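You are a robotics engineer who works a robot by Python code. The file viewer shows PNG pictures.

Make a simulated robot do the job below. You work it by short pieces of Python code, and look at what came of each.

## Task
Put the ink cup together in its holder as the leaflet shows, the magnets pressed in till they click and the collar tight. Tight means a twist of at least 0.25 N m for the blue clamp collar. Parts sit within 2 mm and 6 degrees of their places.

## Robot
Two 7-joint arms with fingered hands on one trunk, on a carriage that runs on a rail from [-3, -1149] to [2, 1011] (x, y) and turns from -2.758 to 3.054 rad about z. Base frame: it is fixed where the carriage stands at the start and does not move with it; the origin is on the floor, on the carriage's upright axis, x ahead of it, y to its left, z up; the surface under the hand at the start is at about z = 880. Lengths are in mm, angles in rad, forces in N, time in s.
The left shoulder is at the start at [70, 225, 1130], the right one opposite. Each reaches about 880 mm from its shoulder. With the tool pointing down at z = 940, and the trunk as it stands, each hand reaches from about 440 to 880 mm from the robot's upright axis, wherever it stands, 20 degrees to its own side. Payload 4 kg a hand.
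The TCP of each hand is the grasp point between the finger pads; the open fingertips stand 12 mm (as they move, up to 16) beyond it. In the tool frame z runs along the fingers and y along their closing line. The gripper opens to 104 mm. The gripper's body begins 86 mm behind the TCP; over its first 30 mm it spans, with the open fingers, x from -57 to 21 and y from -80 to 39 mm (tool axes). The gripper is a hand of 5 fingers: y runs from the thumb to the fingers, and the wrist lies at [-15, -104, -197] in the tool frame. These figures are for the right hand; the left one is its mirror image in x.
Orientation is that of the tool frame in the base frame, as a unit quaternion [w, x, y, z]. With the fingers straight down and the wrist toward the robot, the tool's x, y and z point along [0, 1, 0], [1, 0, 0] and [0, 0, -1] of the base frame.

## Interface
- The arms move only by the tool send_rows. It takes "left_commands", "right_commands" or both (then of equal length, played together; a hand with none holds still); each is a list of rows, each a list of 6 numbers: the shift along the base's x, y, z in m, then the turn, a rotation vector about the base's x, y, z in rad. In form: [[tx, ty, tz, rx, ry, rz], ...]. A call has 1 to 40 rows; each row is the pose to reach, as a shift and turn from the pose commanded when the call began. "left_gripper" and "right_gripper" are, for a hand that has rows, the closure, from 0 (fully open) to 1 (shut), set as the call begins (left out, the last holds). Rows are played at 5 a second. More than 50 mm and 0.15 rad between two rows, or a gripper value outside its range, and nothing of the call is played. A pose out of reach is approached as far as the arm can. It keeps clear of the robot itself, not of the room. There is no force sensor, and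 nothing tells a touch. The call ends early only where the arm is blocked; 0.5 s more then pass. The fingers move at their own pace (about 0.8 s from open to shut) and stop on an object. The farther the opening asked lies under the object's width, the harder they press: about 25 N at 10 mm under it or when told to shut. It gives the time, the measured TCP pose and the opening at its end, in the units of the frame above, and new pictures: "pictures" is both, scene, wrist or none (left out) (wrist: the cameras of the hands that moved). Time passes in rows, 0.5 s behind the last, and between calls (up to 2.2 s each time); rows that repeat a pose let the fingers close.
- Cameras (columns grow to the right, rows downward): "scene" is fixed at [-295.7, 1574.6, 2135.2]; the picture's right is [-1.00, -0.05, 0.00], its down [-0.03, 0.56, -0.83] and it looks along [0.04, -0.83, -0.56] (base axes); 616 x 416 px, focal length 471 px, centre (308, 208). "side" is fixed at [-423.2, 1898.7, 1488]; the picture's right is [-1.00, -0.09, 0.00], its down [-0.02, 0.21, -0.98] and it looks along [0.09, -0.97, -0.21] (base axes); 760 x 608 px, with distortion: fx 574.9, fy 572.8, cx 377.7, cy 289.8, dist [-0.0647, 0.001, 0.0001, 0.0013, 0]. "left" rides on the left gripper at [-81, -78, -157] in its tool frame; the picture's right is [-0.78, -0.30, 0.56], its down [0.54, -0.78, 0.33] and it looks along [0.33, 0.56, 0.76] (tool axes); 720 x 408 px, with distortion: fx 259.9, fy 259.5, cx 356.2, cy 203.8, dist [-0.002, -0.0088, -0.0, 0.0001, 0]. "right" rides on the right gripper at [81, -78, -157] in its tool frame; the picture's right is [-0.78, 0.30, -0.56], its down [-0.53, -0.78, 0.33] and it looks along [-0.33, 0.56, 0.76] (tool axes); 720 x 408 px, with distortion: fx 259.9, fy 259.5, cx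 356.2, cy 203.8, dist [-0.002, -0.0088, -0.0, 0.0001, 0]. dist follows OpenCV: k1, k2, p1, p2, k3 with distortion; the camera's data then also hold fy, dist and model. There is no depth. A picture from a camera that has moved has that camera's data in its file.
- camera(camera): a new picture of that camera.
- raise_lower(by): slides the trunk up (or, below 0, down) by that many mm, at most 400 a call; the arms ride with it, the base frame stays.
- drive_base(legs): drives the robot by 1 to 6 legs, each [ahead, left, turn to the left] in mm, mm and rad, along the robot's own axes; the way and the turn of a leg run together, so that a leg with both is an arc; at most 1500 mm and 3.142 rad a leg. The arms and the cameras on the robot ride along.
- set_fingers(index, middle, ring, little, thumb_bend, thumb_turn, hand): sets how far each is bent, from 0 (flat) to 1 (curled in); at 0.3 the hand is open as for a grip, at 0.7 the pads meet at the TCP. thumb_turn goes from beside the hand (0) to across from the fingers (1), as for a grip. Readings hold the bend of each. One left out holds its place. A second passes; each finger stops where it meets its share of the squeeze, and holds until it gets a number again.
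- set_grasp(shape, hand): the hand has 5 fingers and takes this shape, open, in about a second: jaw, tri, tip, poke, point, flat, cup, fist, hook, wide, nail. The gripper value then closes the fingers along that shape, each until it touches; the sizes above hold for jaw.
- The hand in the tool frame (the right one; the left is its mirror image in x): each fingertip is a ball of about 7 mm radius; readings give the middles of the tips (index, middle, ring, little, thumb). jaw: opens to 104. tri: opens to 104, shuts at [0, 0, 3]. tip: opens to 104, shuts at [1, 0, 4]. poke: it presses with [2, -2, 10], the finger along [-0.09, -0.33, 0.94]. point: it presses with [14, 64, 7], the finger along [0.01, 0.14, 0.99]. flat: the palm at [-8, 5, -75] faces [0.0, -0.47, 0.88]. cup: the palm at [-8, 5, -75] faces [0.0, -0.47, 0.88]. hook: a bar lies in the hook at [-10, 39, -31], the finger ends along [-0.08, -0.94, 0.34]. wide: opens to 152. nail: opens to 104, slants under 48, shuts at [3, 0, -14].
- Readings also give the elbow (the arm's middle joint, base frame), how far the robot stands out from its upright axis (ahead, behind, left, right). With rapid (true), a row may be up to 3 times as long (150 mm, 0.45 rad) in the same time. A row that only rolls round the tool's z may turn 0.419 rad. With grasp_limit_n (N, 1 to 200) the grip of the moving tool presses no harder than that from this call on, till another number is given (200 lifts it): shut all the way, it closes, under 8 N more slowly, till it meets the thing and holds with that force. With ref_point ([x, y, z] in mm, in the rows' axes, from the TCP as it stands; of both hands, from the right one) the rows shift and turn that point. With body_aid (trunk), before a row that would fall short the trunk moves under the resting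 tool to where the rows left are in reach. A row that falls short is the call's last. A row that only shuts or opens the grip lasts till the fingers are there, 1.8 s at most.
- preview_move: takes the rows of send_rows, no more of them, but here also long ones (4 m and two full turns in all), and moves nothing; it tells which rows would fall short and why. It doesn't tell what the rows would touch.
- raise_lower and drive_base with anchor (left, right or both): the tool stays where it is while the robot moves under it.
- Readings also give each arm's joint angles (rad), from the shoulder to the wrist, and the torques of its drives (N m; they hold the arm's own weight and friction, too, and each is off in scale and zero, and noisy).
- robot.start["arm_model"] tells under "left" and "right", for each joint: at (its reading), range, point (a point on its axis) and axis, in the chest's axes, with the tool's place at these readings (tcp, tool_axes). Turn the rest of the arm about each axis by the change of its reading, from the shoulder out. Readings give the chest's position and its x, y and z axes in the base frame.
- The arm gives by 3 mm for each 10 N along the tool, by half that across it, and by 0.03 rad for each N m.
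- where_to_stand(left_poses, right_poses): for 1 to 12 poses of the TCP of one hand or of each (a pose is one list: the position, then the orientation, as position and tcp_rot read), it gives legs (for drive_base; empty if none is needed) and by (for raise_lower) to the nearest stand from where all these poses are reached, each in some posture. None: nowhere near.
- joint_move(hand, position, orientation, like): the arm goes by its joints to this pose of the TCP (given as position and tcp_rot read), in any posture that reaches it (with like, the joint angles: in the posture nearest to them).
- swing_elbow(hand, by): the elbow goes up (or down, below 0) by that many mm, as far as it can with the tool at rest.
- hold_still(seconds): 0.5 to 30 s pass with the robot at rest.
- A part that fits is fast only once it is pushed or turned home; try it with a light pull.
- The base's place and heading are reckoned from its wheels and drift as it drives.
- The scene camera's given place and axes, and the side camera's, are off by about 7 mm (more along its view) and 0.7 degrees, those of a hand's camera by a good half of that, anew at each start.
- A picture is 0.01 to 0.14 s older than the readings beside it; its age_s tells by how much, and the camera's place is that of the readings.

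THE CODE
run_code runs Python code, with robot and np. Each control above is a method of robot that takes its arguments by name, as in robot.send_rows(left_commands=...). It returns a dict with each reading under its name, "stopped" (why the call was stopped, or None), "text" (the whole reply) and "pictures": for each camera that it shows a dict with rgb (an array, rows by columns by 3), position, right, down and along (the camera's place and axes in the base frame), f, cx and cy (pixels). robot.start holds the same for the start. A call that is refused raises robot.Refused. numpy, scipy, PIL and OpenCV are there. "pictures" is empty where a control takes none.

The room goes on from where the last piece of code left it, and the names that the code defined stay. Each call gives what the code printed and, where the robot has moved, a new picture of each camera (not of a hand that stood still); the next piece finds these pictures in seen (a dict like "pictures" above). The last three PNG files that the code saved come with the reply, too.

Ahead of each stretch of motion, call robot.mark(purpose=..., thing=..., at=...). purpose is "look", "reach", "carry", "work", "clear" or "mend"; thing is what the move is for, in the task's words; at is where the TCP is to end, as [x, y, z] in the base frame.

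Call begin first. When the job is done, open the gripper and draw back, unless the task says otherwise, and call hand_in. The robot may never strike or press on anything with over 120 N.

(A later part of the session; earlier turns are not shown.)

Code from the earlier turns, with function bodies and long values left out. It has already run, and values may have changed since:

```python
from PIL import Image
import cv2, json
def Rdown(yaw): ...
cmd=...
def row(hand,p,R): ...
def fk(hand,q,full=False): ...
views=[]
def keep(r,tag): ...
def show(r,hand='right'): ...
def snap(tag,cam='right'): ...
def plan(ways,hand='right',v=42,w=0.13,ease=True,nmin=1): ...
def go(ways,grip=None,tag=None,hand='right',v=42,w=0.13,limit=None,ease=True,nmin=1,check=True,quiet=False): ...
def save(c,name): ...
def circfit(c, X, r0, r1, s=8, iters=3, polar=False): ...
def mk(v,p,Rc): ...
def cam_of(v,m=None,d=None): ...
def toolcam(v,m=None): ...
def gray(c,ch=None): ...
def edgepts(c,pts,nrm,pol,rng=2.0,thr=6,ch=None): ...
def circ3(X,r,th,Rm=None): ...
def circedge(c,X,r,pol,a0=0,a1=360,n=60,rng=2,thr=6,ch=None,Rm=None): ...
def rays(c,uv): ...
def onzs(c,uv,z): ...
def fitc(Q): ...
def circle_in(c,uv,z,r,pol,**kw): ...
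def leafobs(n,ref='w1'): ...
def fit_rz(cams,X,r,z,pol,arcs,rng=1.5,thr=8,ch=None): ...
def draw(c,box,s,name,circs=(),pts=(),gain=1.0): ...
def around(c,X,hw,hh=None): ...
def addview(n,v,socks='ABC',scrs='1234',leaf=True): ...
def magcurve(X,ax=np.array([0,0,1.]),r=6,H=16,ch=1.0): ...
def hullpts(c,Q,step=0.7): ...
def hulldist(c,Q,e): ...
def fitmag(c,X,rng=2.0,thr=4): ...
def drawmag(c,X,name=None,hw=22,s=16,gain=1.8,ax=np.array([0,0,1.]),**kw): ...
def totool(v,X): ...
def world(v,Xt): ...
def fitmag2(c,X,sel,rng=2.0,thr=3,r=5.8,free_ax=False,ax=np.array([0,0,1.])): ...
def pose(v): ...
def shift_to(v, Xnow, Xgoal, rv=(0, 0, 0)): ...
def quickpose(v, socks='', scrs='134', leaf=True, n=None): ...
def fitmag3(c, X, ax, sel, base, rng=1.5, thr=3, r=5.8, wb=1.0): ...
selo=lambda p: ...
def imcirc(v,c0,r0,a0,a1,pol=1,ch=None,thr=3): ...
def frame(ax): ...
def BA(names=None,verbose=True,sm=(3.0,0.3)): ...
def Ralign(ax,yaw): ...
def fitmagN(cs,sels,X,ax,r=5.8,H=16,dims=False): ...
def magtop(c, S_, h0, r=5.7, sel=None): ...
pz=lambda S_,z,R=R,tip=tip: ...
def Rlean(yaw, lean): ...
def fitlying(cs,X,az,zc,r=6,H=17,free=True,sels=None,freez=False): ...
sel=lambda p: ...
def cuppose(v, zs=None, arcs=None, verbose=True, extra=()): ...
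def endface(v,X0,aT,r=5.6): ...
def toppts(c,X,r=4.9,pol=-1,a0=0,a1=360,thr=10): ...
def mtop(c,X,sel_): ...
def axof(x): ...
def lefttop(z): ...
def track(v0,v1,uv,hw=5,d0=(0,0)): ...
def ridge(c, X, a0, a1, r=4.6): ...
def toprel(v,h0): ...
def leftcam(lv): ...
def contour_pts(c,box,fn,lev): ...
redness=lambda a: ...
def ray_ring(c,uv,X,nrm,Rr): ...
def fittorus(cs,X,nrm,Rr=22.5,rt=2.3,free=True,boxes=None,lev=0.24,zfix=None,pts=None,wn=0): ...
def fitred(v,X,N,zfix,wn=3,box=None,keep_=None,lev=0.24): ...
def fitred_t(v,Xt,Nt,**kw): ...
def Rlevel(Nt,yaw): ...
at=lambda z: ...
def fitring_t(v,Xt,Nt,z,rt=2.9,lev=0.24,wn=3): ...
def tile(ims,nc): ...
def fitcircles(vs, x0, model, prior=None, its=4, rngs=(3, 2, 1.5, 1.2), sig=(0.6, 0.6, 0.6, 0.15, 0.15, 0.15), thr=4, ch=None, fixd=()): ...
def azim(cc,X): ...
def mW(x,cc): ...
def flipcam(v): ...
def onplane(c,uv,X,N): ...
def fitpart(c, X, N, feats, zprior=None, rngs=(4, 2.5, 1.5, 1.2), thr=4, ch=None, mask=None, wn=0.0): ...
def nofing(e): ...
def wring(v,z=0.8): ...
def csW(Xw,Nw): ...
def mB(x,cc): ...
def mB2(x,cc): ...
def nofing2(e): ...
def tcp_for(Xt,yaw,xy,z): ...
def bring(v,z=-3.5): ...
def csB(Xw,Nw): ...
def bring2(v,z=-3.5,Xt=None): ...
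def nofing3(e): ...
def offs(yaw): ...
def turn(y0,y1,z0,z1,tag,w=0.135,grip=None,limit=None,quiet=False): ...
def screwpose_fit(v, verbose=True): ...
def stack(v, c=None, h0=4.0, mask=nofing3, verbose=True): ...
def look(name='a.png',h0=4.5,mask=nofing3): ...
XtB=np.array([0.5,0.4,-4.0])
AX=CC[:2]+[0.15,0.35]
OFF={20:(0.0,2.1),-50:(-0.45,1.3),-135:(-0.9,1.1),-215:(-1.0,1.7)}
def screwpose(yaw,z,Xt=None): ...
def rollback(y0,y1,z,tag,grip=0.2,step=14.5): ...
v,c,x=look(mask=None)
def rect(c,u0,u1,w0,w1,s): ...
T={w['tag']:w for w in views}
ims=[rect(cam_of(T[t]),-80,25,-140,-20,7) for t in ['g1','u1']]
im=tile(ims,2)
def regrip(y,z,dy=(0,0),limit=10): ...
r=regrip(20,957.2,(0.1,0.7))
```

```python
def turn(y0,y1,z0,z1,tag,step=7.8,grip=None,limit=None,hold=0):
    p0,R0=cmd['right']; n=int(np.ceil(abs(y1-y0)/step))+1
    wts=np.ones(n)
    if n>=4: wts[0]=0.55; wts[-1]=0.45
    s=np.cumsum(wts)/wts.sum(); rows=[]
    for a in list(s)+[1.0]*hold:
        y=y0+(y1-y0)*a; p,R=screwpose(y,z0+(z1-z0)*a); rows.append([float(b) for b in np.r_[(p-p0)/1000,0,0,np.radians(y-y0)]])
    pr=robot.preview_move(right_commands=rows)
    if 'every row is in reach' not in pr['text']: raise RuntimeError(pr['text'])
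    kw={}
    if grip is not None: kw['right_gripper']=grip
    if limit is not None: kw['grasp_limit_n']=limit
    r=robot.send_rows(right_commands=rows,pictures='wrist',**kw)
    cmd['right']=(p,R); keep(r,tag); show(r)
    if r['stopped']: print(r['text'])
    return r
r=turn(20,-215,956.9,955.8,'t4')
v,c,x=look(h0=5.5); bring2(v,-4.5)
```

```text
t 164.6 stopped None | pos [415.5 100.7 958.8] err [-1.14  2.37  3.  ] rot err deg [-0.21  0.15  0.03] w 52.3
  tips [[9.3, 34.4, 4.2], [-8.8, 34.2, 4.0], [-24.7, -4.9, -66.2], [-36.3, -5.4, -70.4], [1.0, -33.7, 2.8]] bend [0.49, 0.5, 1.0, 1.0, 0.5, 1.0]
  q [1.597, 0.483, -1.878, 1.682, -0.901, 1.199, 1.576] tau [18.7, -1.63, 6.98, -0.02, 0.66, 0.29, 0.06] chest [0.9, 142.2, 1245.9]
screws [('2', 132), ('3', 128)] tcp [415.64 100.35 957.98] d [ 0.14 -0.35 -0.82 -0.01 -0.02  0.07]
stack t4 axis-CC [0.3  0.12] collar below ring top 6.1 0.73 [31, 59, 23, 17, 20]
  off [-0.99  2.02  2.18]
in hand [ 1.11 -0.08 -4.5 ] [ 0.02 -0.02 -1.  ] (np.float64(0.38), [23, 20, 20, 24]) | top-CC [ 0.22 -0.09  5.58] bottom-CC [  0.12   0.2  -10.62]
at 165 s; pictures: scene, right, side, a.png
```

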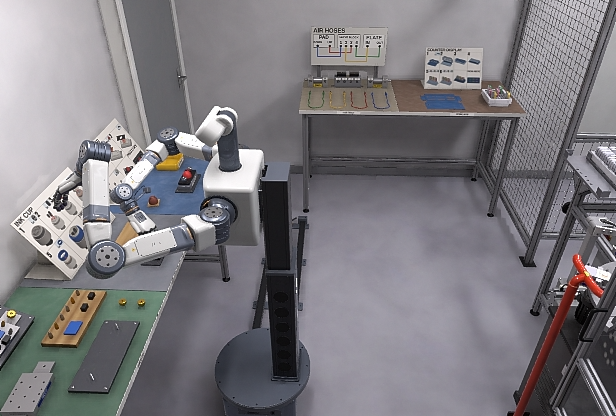

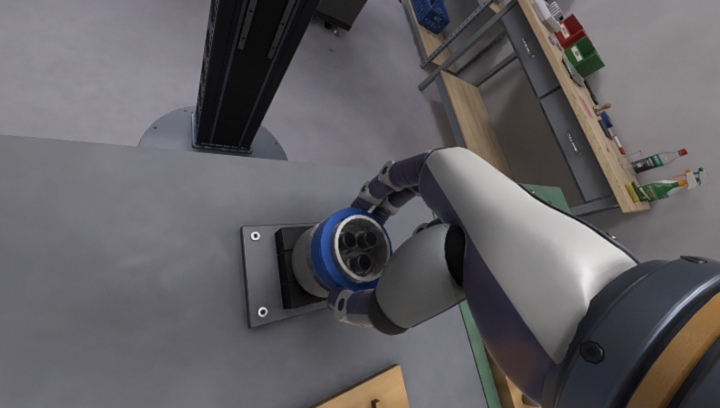

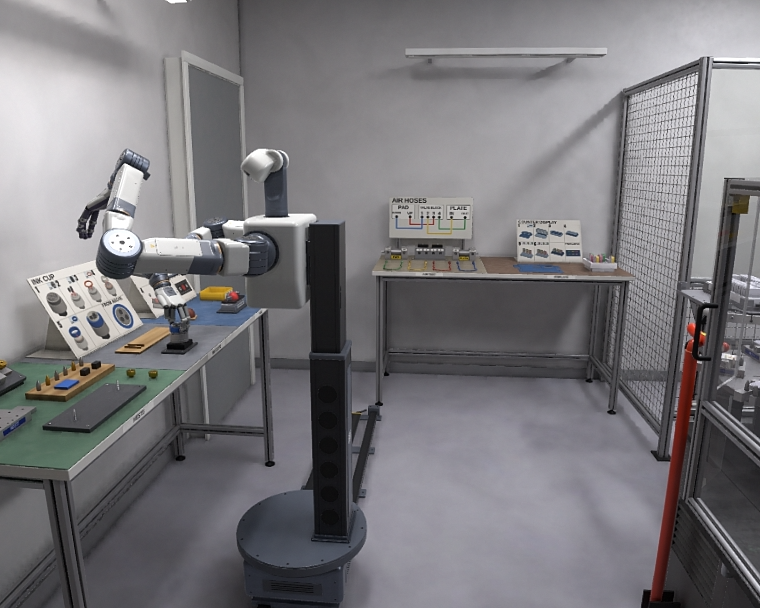

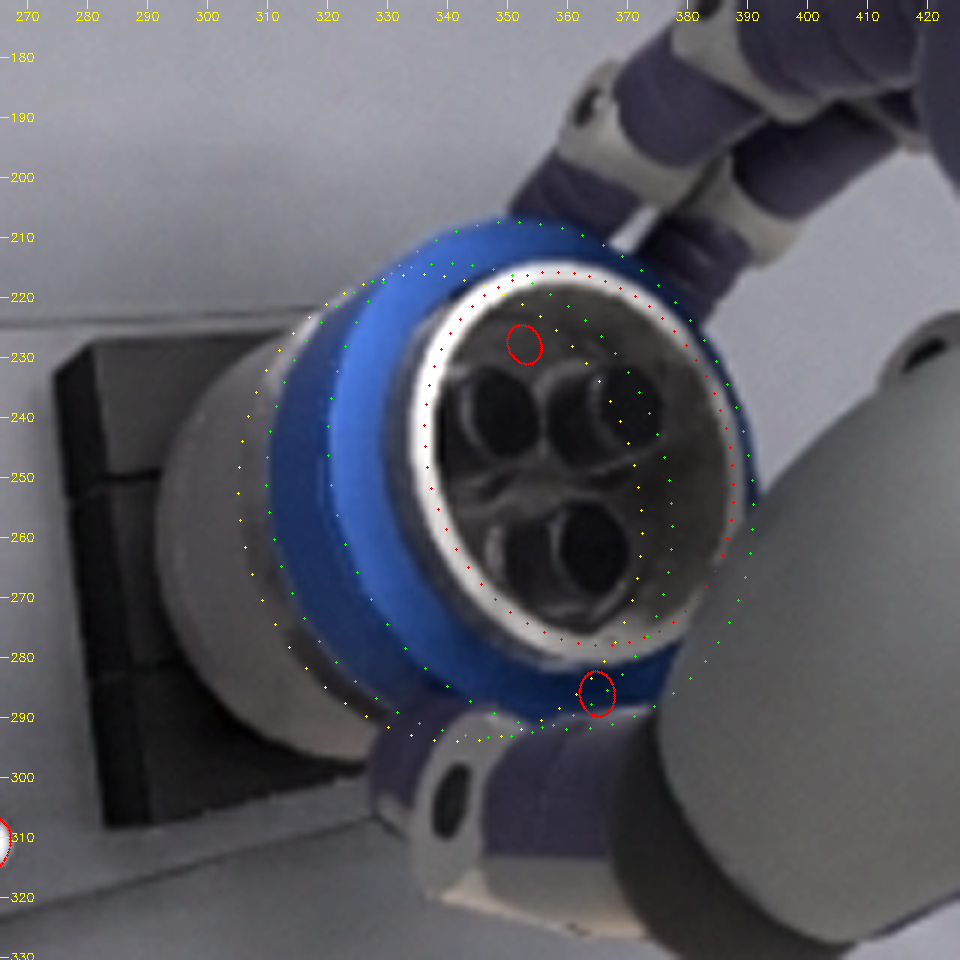

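```python
robot.mark(purpose='reach',thing='blue clamp collar',at=[float(a) for a in screwpose(20,956.0)[0]])
OFF[20]=(-0.1,1.4)
r=rollback(-215,20,956.0,'u2')
v,c,x=look('b.png',h0=6,mask=None)
assert np.linalg.norm(x[:2]-AX)<1.2 and np.linalg.norm(pose(v)[0][:2]+Rdown(20).apply(XtB)[:2]-AX)<2
robot.mark(purpose='work',thing='blue clamp collar',at=[float(a) for a in screwpose(-90,955.2)[0]])
r=regrip(20,956.0); print(r['right_gripper_width'],r['right_fingertips'])
assert r['right_gripper_width']<56
OFF[20]=(-0.1,1.9)
r=turn(20,-90,955.8,955.2,'t5')
v,c,x=look(h0=6.5); bring2(v,-4.5)
```

```text
t 169.6 stopped None | pos [414.2  99.5 957.5] err [-0.72  1.65  1.5 ] rot err deg [ 0.   0.  -0.3] w 83.2
  tips [[9.1, 48.2, 4.4], [-8.4, 49.3, 4.4], [-25.4, -7.0, -55.8], [-36.3, -7.9, -61.1], [-0.1, -50.2, 3.1]] bend [0.38, 0.38, 0.95, 0.96, 0.38, 0.99]
  q [1.901, 0.429, -2.239, 2.332, -2.464, 1.075, -1.244] tau [15.87, -1.67, 5.43, -0.13, -0.62, -0.03, 0.0] chest [-0.3, 142.3, 1242.8]
screws [('1', 57), ('4', 128)] tcp [414.19  99.29 957.28] d [-0.01 -0.21 -0.22 -0.02 -0.05  0.03]
stack u2 axis-CC [0.51 0.02] collar below ring top 5.63 0.65 [36, 63, 27, 25, 28]
  off [-0.72  1.45  1.28]
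53.2 [[9.0, 33.6, 4.3], [-7.6, 35.3, 3.8], [-25.3, -6.6, -61.0], [-35.7, -7.8, -66.1], [-0.6, -34.8, 3.7]]
t 175.0 stopped None | pos [414.4 101.1 956.5] err [-0.78  2.05  1.3 ] rot err deg [-0.23  0.11  0.11] w 52.6
  tips [[9.0, 33.6, 4.3], [-9.5, 35.3, 3.3], [-25.3, -5.2, -66.2], [-37.6, -5.9, -70.0], [-0.6, -34.8, 3.7]] bend [0.49, 0.49, 1.0, 1.0, 0.5, 1.0]
  q [1.656, 0.084, -1.939, 1.775, -1.496, 1.848, 0.096] tau [16.79, -1.42, 7.15, -0.58, 0.47, 0.46, -0.05] chest [-0.2, 142.1, 1247.2]
screws [('1', 79), ('2', 37), ('4', 130)] tcp [414.34  99.73 956.28] d [-0.06 -1.37 -0.22 -0.04 -0.11  0.17]
stack t5 axis-CC [-0.68  0.48] collar below ring top 4.98 0.43 [30, 59, 22, 24, 21]
  off [-0.84  0.68  1.08]
in hand [-1.    1.11 -4.5 ] [ 0.   -0.02 -1.  ] (np.float64(0.54), [23, 24, 20, 21]) | top-CC [-1.52 -0.87  3.88] bottom-CC [ -1.57  -1.22 -12.32]
at 175 s; pictures: scene, right, side, b.png, a.png
```

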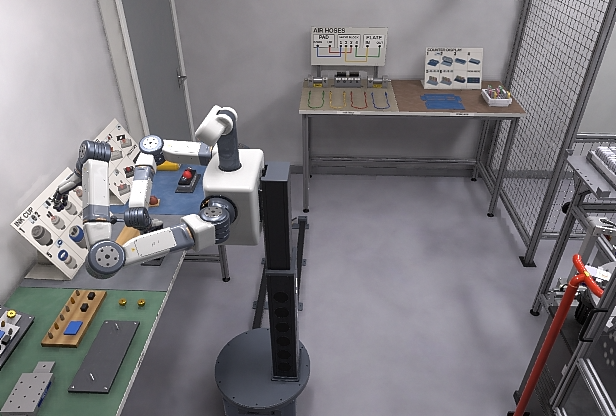

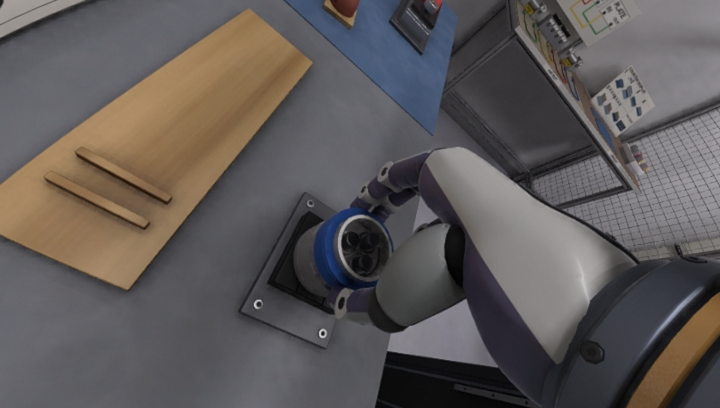

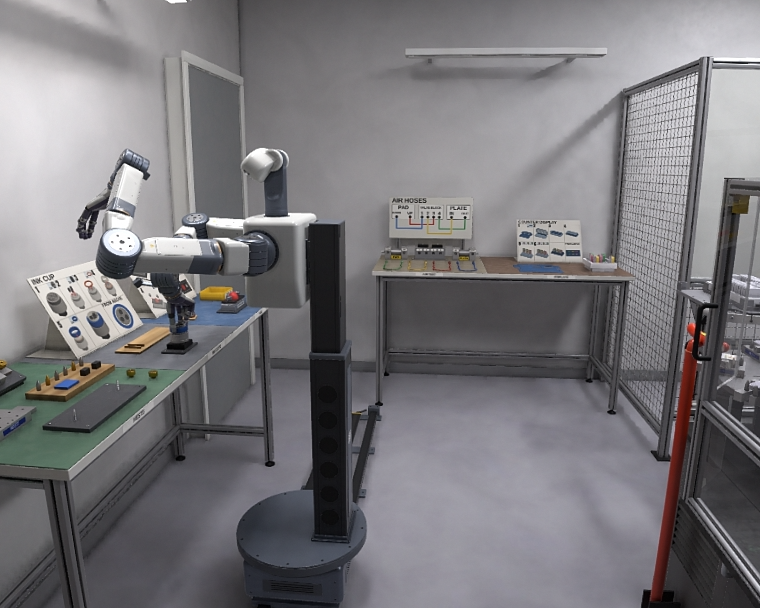

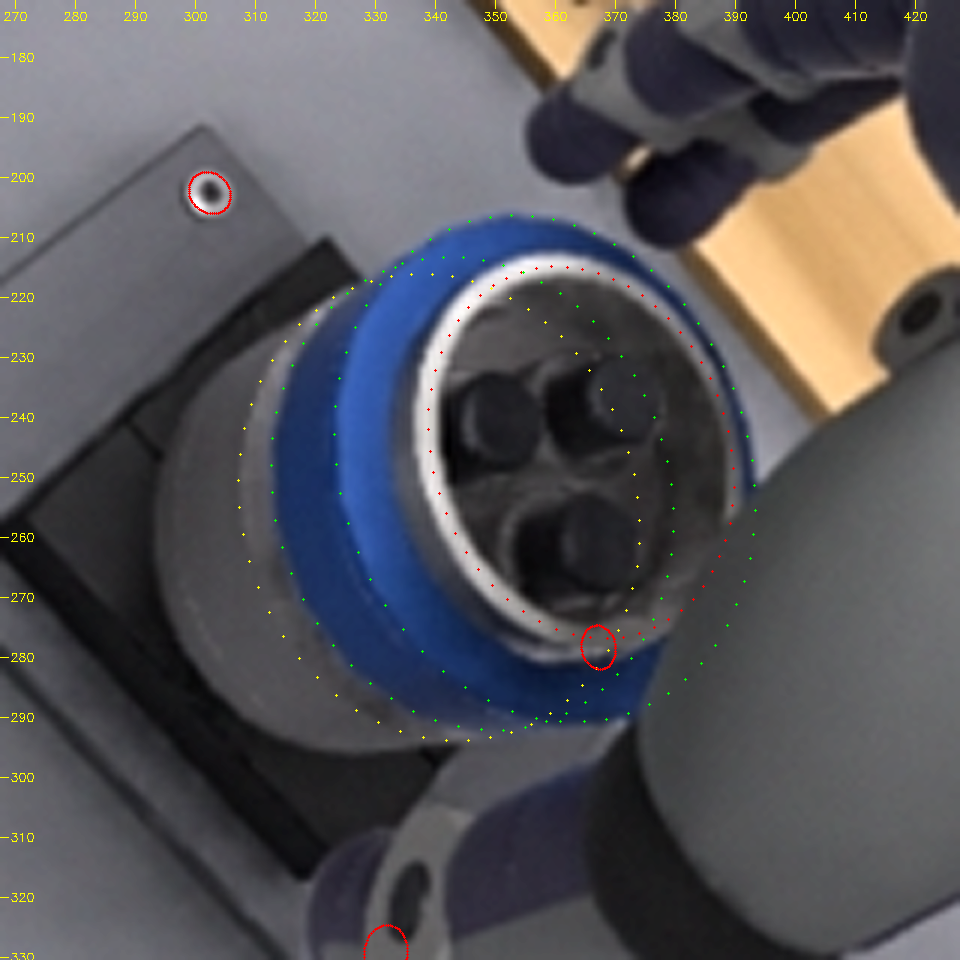

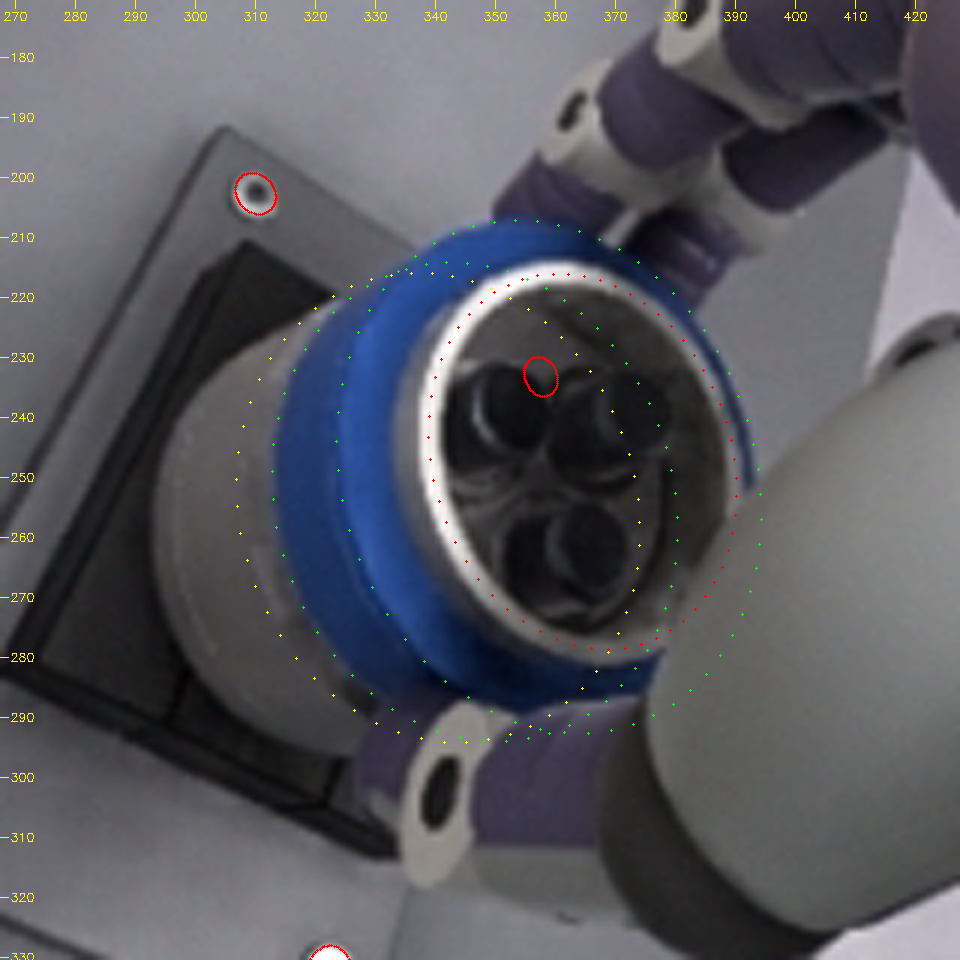

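```python
XtB=np.array([0.1,0.5,-4.0])
robot.mark(purpose='work',thing='blue clamp collar',at=[float(a) for a in screwpose(-155,954.9)[0]])
r=turn(-90,-155,955.2,954.9,'t6')
v,c,x=look(h0=6); bring2(v,-5.5,Xt=np.array([0,0.5,-5.5]))
q=np.array(r['right_joint angles']); P_,RR,pts,axs=fk('right',q,True); print(axs.round(2)); print(np.cross(axs,P_-pts).round(0))
```

```text
t 177.2 stopped None | pos [416.4 100.5 956.6] err [0.04 1.6  1.7 ] rot err deg [-0.25  0.03  0.07] w 52.4
  tips [[9.0, 33.6, 4.3], [-9.5, 35.3, 3.3], [-25.3, -5.2, -66.2], [-37.6, -5.9, -70.0], [-0.6, -34.6, 3.5]] bend [0.49, 0.49, 1.0, 1.0, 0.5, 1.0]
  q [1.627, 0.188, -1.92, 1.522, -1.012, 1.677, 0.817] tau [18.84, -1.71, 7.58, -0.82, 0.84, 0.22, -0.01] chest [-0.2, 140.9, 1246.0]
screws [('1', 124), ('2', 136), ('3', 82)] tcp [415.23  99.68 956.7 ] d [-1.17 -0.82  0.1  -0.1   0.01 -0.05]
stack t6 axis-CC [0.01 1.08] collar below ring top 5.29 0.67 [29, 56, 11, 23, 20]
  off [-1.12  0.77  1.8 ]
in hand [-0.87  0.25 -5.5 ] [ 0.01 -0.01 -1.  ] (np.float64(0.47), [11, 23, 21, 18]) | top-CC [-0.23  0.9   5.29] bottom-CC [ -0.51   0.89 -10.91]
[[ 0.   -1.    0.  ]
 [ 0.06  0.   -1.  ]
 [ 0.98 -0.19  0.06]
 [ 0.01  0.34  0.94]
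 [ 0.24  0.91 -0.33]
 [-0.82  0.37  0.44]
 [-0.55 -0.26 -0.8 ]]
[[ 288.    0.  346.]
 [ 183. -329.   10.]
 [  44.  302.  245.]
 [-317.   11.   -0.]
 [-199.   77.   67.]
 [ -48. -200.   81.]
 [   4.  -37.    9.]]
at 177 s; pictures: scene, right, side, a.png
```

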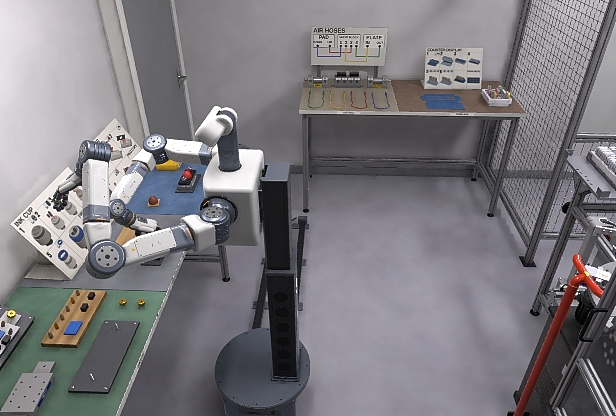

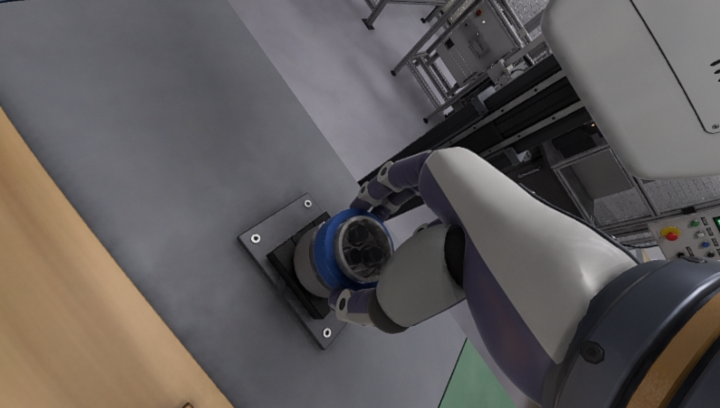

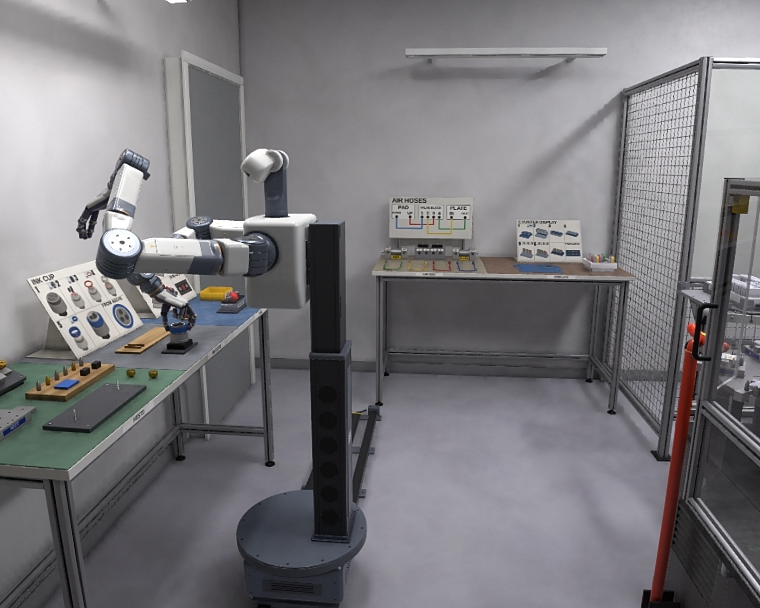

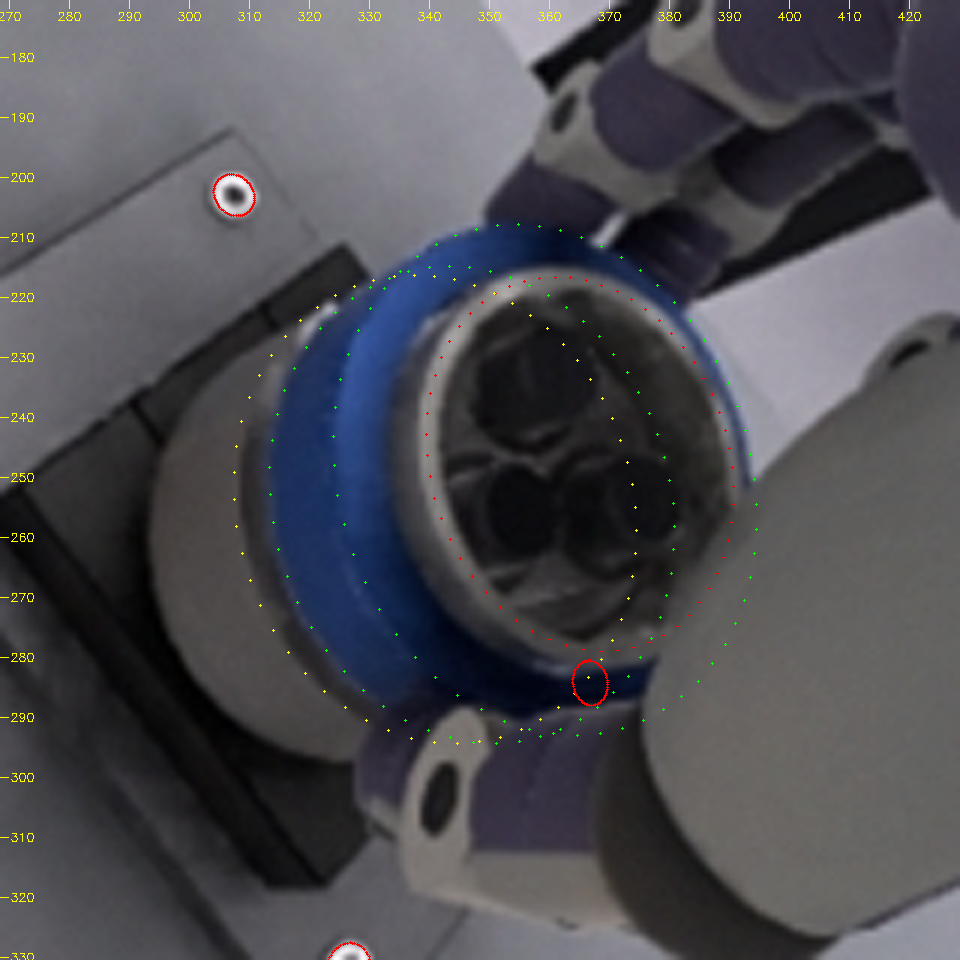

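```python
robot.mark(purpose='work',thing='blue clamp collar',at=[float(a) for a in screwpose(-215,954.7)[0]])
r=turn(-155,-215,954.9,954.7,'t7')
v,c,x=look(h0=6.5); bring2(v,-5.5,Xt=np.array([-0.5,0.5,-5.5]))
```

```text
t 179.5 stopped None | pos [416.8  99.1 956.6] err [0.31 1.15 1.9 ] rot err deg [ 0.   -0.   -0.13] w 52.4
  tips [[9.0, 33.6, 4.3], [-8.9, 34.7, 3.9], [-25.3, -5.2, -66.2], [-37.6, -5.9, -70.0], [0.2, -34.2, 2.6]] bend [0.49, 0.49, 1.0, 1.0, 0.51, 1.0]
  q [1.632, 0.476, -1.927, 1.684, -0.86, 1.168, 1.552] tau [19.08, -2.04, 8.51, -1.48, 0.74, -0.39, -0.01] chest [-0.4, 141.0, 1245.5]
screws [('2', 106), ('3', 132)] tcp [414.94  99.67 956.47] d [-1.86  0.57 -0.13 -0.02  0.13 -0.04]
stack t7 axis-CC [-0.01  0.82] collar below ring top 6.76 0.51 [29, 58, 23, 16, 21]
  off [-1.55  1.72  1.77]
in hand [-0.17  0.27 -5.5 ] [ 0.01 -0.   -1.  ] (np.float64(0.48), [23, 16, 21, 24]) | top-CC [-0.04  0.46  5.07] bottom-CC [ -0.09   0.57 -11.13]
at 179 s; pictures: scene, right, side, a.png
```

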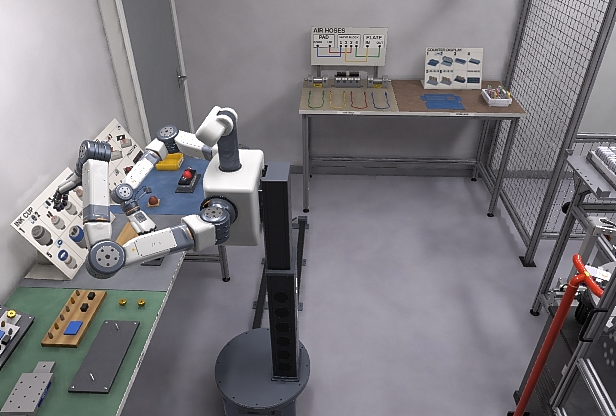

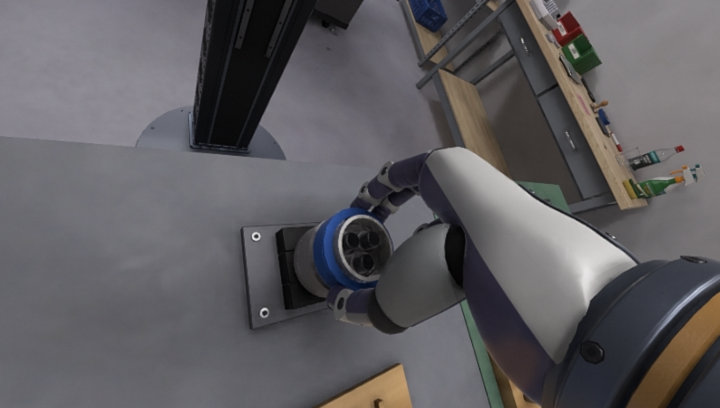

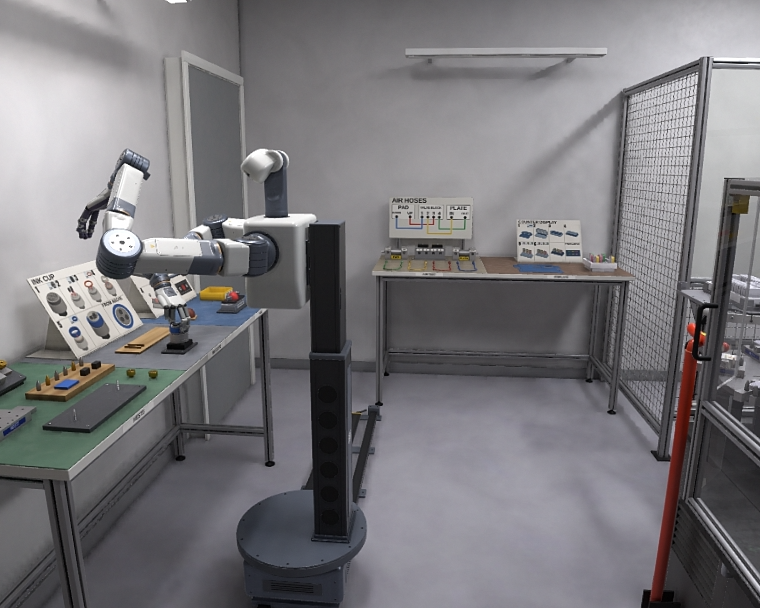

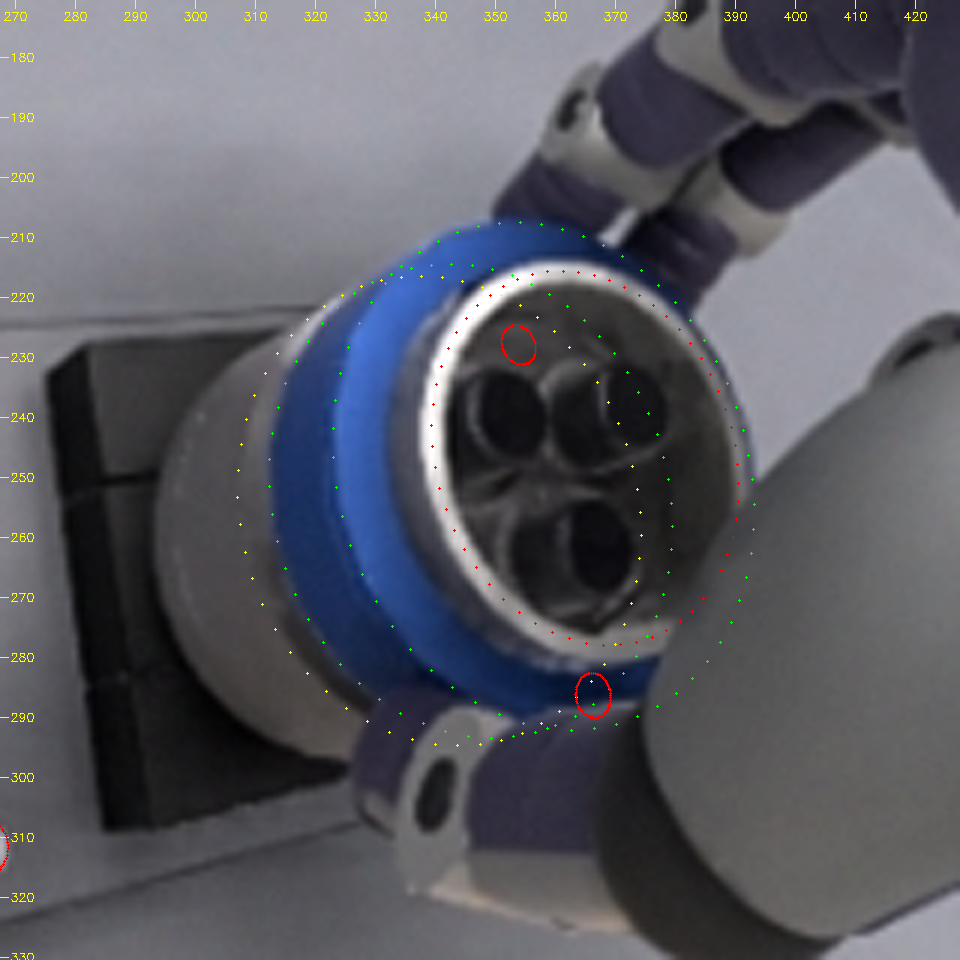

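```python
XtB=np.array([0.3,0.4,-4.0]); OFF[20]=(-0.2,1.4)
robot.mark(purpose='reach',thing='blue clamp collar',at=[float(a) for a in screwpose(20,955.4)[0]])
r=rollback(-215,20,955.4,'u3')
v,c,x=look('b.png',h0=6.5,mask=None)
assert np.linalg.norm(x[:2]-AX)<1.2 and np.linalg.norm(pose(v)[0][:2]+Rdown(20).apply(XtB)[:2]-AX)<2
robot.mark(purpose='work',thing='blue clamp collar',at=[float(a) for a in screwpose(-45,955.0)[0]])
r=regrip(20,955.4,limit=12); print(r['right_gripper_width'],r['right_fingertips'],r['right_joint torques'])
assert r['right_gripper_width']<56
OFF[20]=(-0.2,1.8)
r=turn(20,-45,955.3,955.0,'t8')
v,c,x=look(h0=6.5); bring2(v,-4.5)
```

```text
t 184.4 stopped None | pos [414.   98.9 956.6] err [-0.95  0.87  1.2 ] rot err deg [-0.25  0.04  0.04] w 81.8
  tips [[7.6, 48.4, 4.1], [-8.6, 48.4, 4.4], [-24.7, -7.2, -54.3], [-36.5, -8.3, -62.2], [0.5, -49.2, 2.3]] bend [0.38, 0.38, 0.95, 0.96, 0.38, 0.98]
  q [1.885, 0.443, -2.22, 2.332, -2.459, 1.087, -1.271] tau [15.17, -1.38, 5.94, -0.71, -0.53, 0.07, 0.05] chest [-0.1, 142.6, 1242.1]
screws [('1', 58), ('4', 144)] tcp [414.32  99.16 956.54] d [ 0.32  0.26 -0.06 -0.   -0.08  0.01]
stack u3 axis-CC [0.28 0.33] collar below ring top 6.28 0.56 [35, 65, 26, 21, 28]
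  off [-0.63  1.12  1.14]
52.2 [[9.0, 33.7, 4.2], [-9.3, 33.4, 3.5], [-24.9, -6.8, -63.3], [-35.9, -7.5, -69.8], [0.3, -34.4, 3.4]] [14.88, -2.06, 5.46, 0.71, -0.29, -0.19, 0.03]
t 189.0 stopped None | pos [413.7  98.9 957. ] err [-1.26  0.31  2.  ] rot err deg [-0.36 -0.03 -0.23] w 51.9
  tips [[9.0, 33.7, 4.2], [-9.3, 33.4, 3.5], [-25.2, -5.5, -64.8], [-36.8, -5.7, -71.1], [0.6, -34.6, 3.0]] bend [0.49, 0.5, 1.0, 1.0, 0.5, 1.0]
  q [1.696, 0.164, -1.977, 2.075, -1.916, 1.766, -0.422] tau [16.65, -1.64, 6.61, -0.76, -0.2, 0.83, 0.05] chest [-0.5, 141.6, 1243.6]
screws [('1', 136), ('4', 151)] tcp [414.53  99.53 957.01] d [ 0.83  0.63  0.01  0.02 -0.01  0.01]
stack t8 axis-CC [0.07 0.66] collar below ring top 6.32 0.6 [31, 60, 22, 15, 21]
  off [-0.43  0.94  2.01]
in hand [ 0.47 -0.15 -4.5 ] [ 0.   -0.01 -1.  ] (np.float64(0.26), [23, 15, 20, 22]) | top-CC [-0.12  0.49  4.6 ] bottom-CC [  0.05   0.22 -11.6 ]
at 189 s; pictures: scene, right, side, b.png, a.png
```

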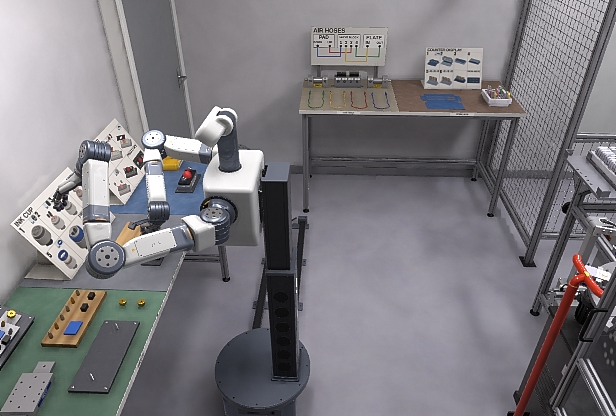

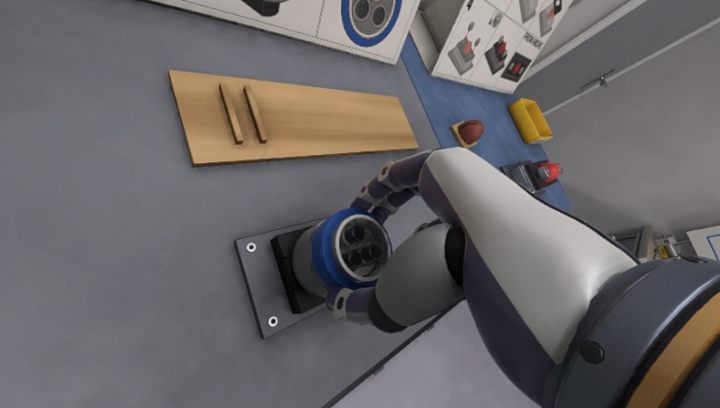

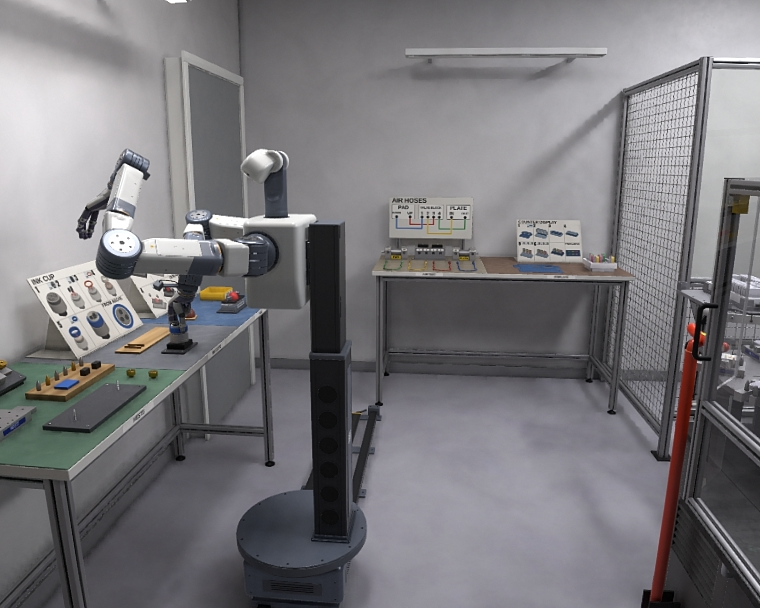

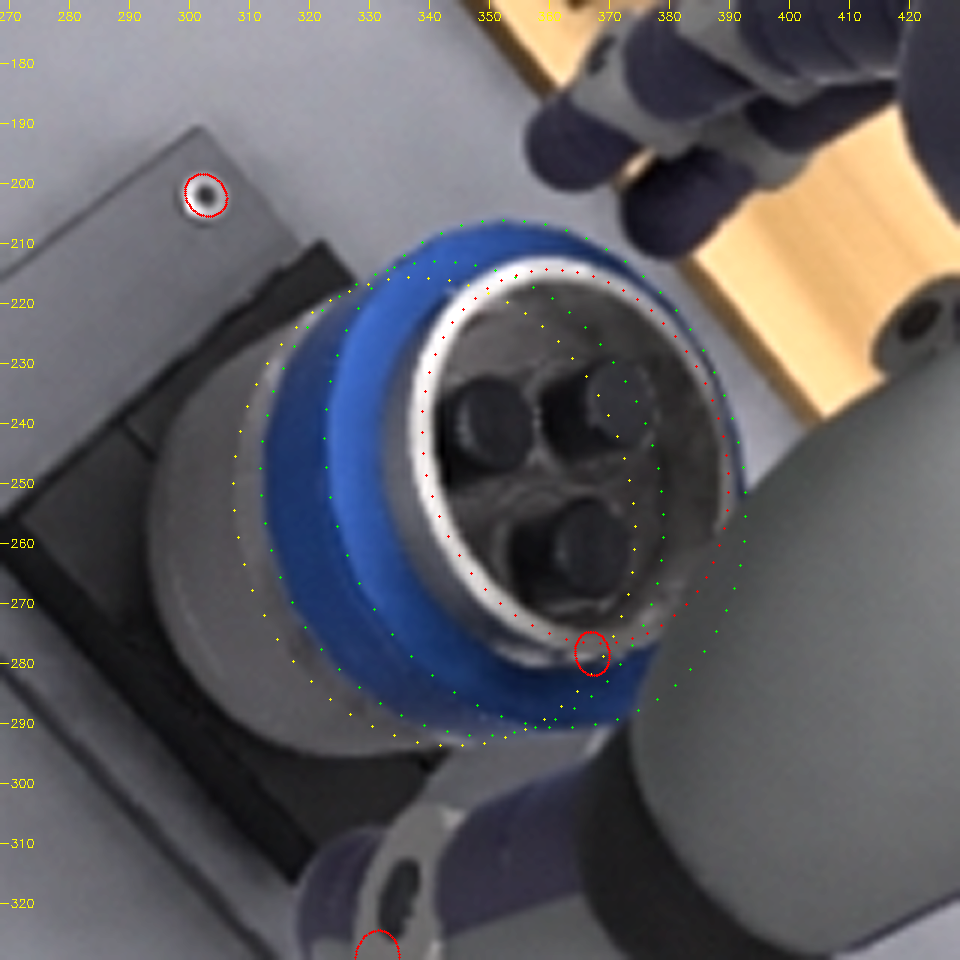

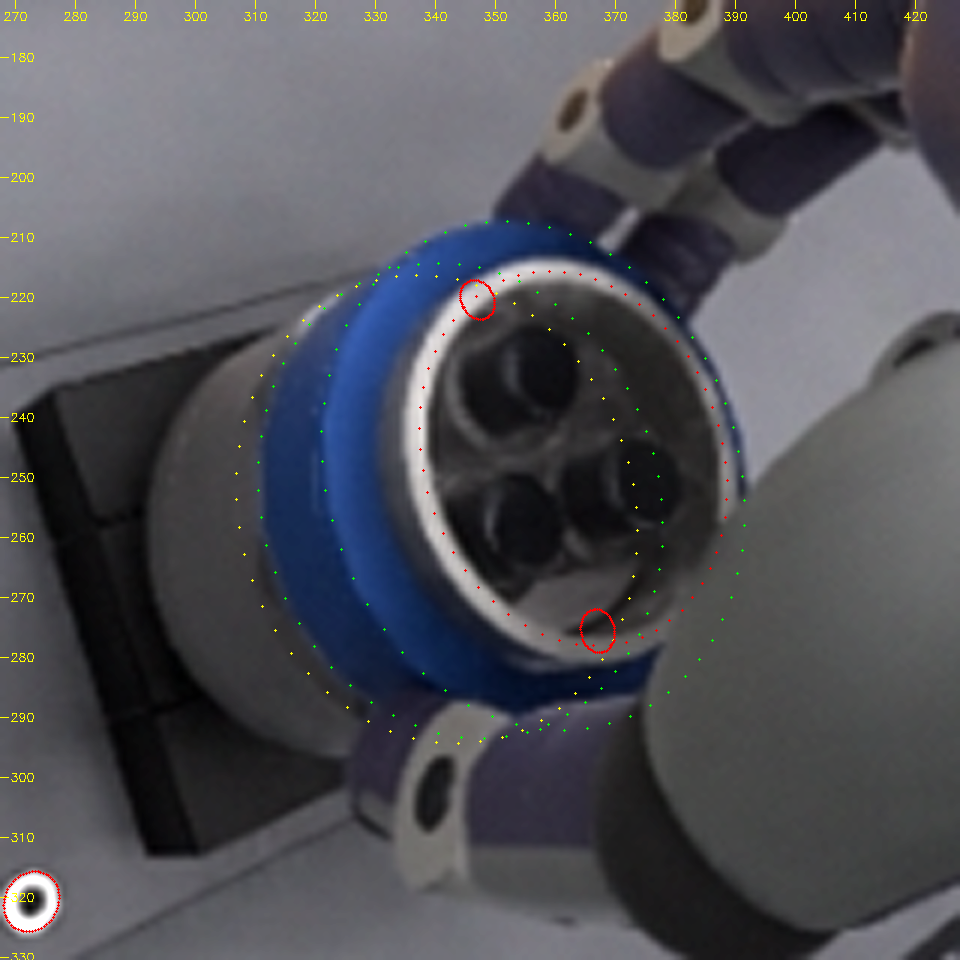

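```python
robot.mark(purpose='work',thing='blue clamp collar',at=[float(a) for a in screwpose(-100,954.7)[0]])
OFF[-50]=(-0.45,1.1); OFF[-135]=(-1.0,0.9); OFF[-215]=(-1.2,1.7)
r=turn(-45,-100,955.0,954.7,'t9')
v,c,x=look(h0=6.5); bring2(v,-4.5)
```

```text
t 191.1 stopped None | pos [414.9 101.  956.8] err [-0.67  1.68  2.1 ] rot err deg [ 0.    0.   -0.21] w 51.8
  tips [[9.0, 33.7, 4.2], [-9.3, 33.4, 3.5], [-24.3, -3.5, -65.0], [-36.8, -5.7, -71.1], [0.6, -34.4, 2.4]] bend [0.49, 0.5, 1.0, 1.0, 0.51, 1.0]
  q [1.67, 0.082, -1.946, 1.719, -1.388, 1.824, 0.208] tau [18.16, -0.48, 7.51, -2.04, 0.08, 0.74, 0.11] chest [-0.4, 141.3, 1243.7]
screws [('1', 130), ('2', 60), ('4', 114)] tcp [414.08 100.07 955.94] d [-0.82 -0.93 -0.86  0.01 -0.01  0.01]
stack t9 axis-CC [0.57 1.35] collar below ring top 5.59 0.51 [31, 60, 22, 24, 20]
  off [-1.49  0.76  1.24]
in hand [ 0.64 -0.08 -4.5 ] [ 0.01 -0.02 -1.  ] (np.float64(0.5), [23, 24, 21, 23]) | top-CC [-0.15  0.53  3.53] bottom-CC [ -0.34   0.21 -12.66]
at 191 s; pictures: scene, right, side, a.png
```

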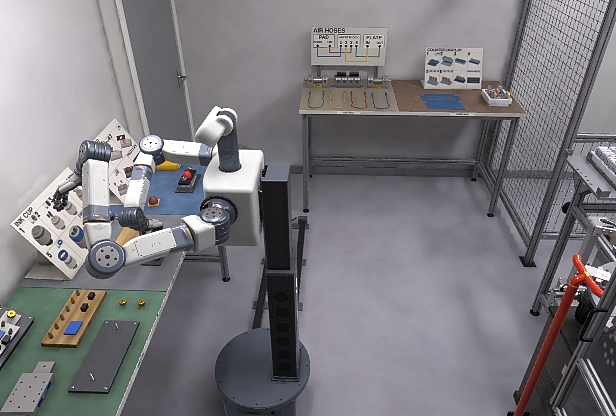

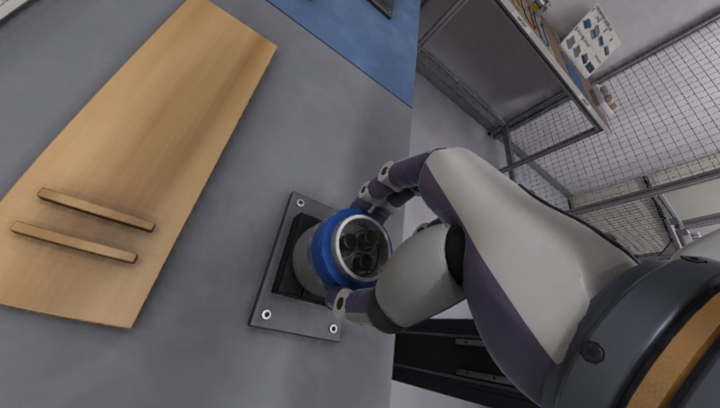

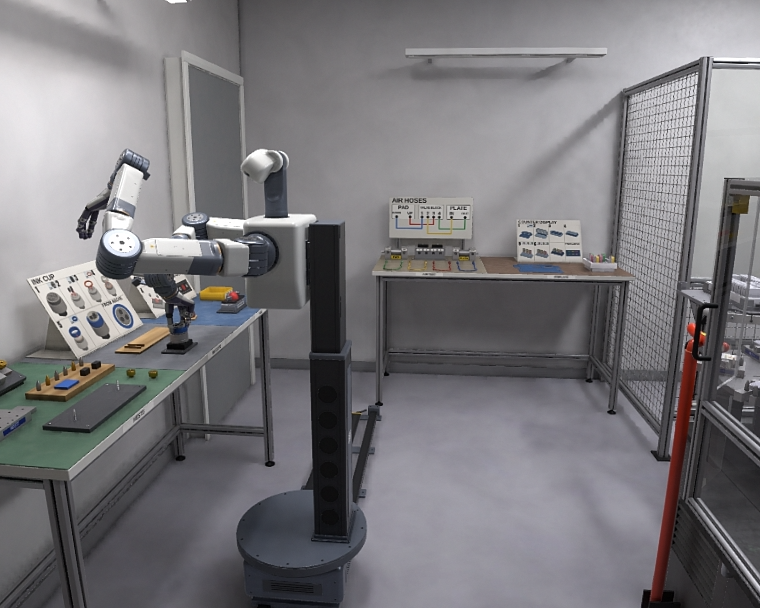

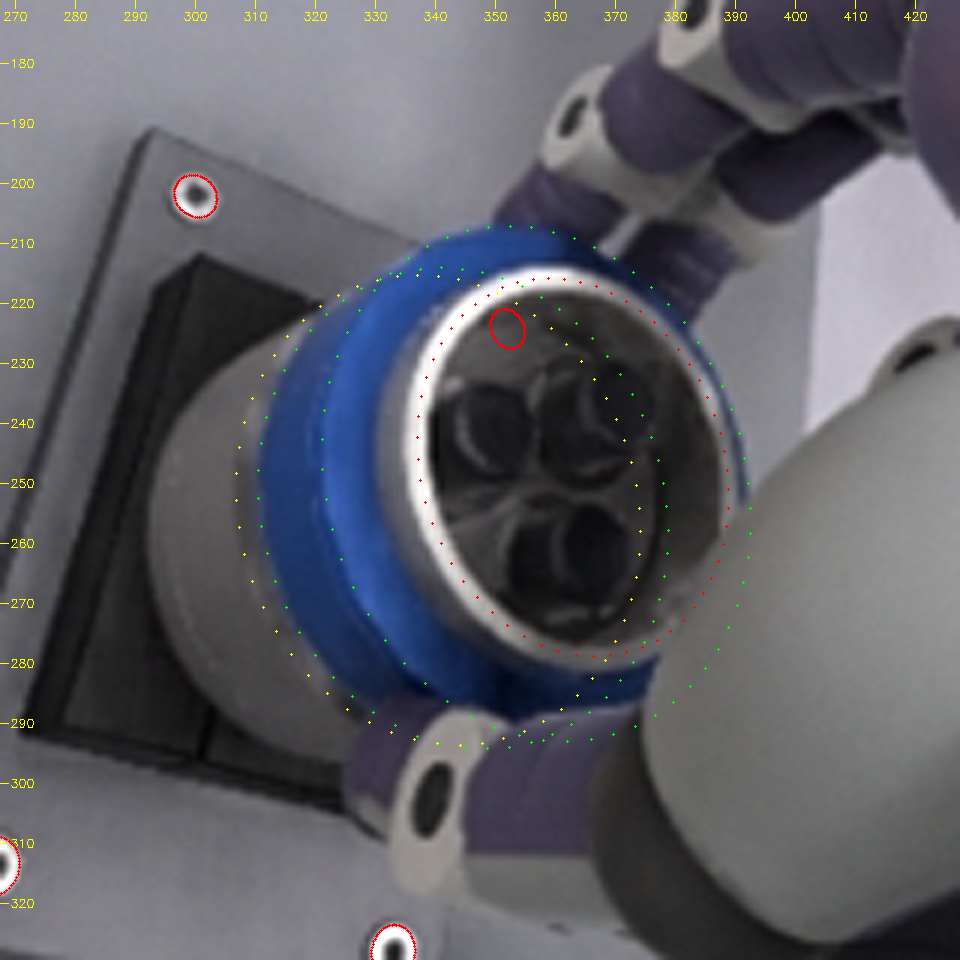

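```python
rr=robot.camera(camera='right'); print([k for k in rr])
robot.mark(purpose='work',thing='blue clamp collar',at=[float(a) for a in screwpose(-135,954.6)[0]])
r=turn(-100,-135,954.7,954.6,'t10',step=6)
v,c,x=look(h0=6.5); bring2(v,-4.5)
```

```text
['stopped', 'text', 'taken', 'pictures']
t 192.8 stopped None | pos [415.2 101.5 956.5] err [-0.89  2.05  1.9 ] rot err deg [-0.15 -0.06 -0.03] w 51.8
  tips [[9.0, 33.7, 4.2], [-9.3, 33.4, 3.5], [-24.3, -3.5, -65.0], [-36.8, -5.7, -71.1], [1.1, -34.3, 2.4]] bend [0.49, 0.5, 1.0, 1.0, 0.51, 0.99]
  q [1.614, 0.138, -1.895, 1.562, -1.155, 1.787, 0.607] tau [19.27, -0.96, 7.47, -0.83, 0.36, 0.53, -0.04] chest [-0.6, 141.3, 1243.7]
screws [('1', 159), ('2', 138), ('3', 77)] tcp [414.27 100.84 956.21] d [-0.93 -0.66 -0.29 -0.08 -0.05  0.02]
stack t10 axis-CC [0.6  0.98] collar below ring top 6.44 0.47 [30, 59, 10, 15, 20]
  off [-1.82  1.4   1.61]
in hand [ 0.98 -0.23 -4.5 ] [ 0.01 -0.02 -1.  ] (np.float64(0.34), [9, 14, 21, 19]) | top-CC [0.24 0.83 3.8 ] bottom-CC [ -0.01   0.71 -12.39]
at 193 s; pictures: scene, right, side, a.png
```

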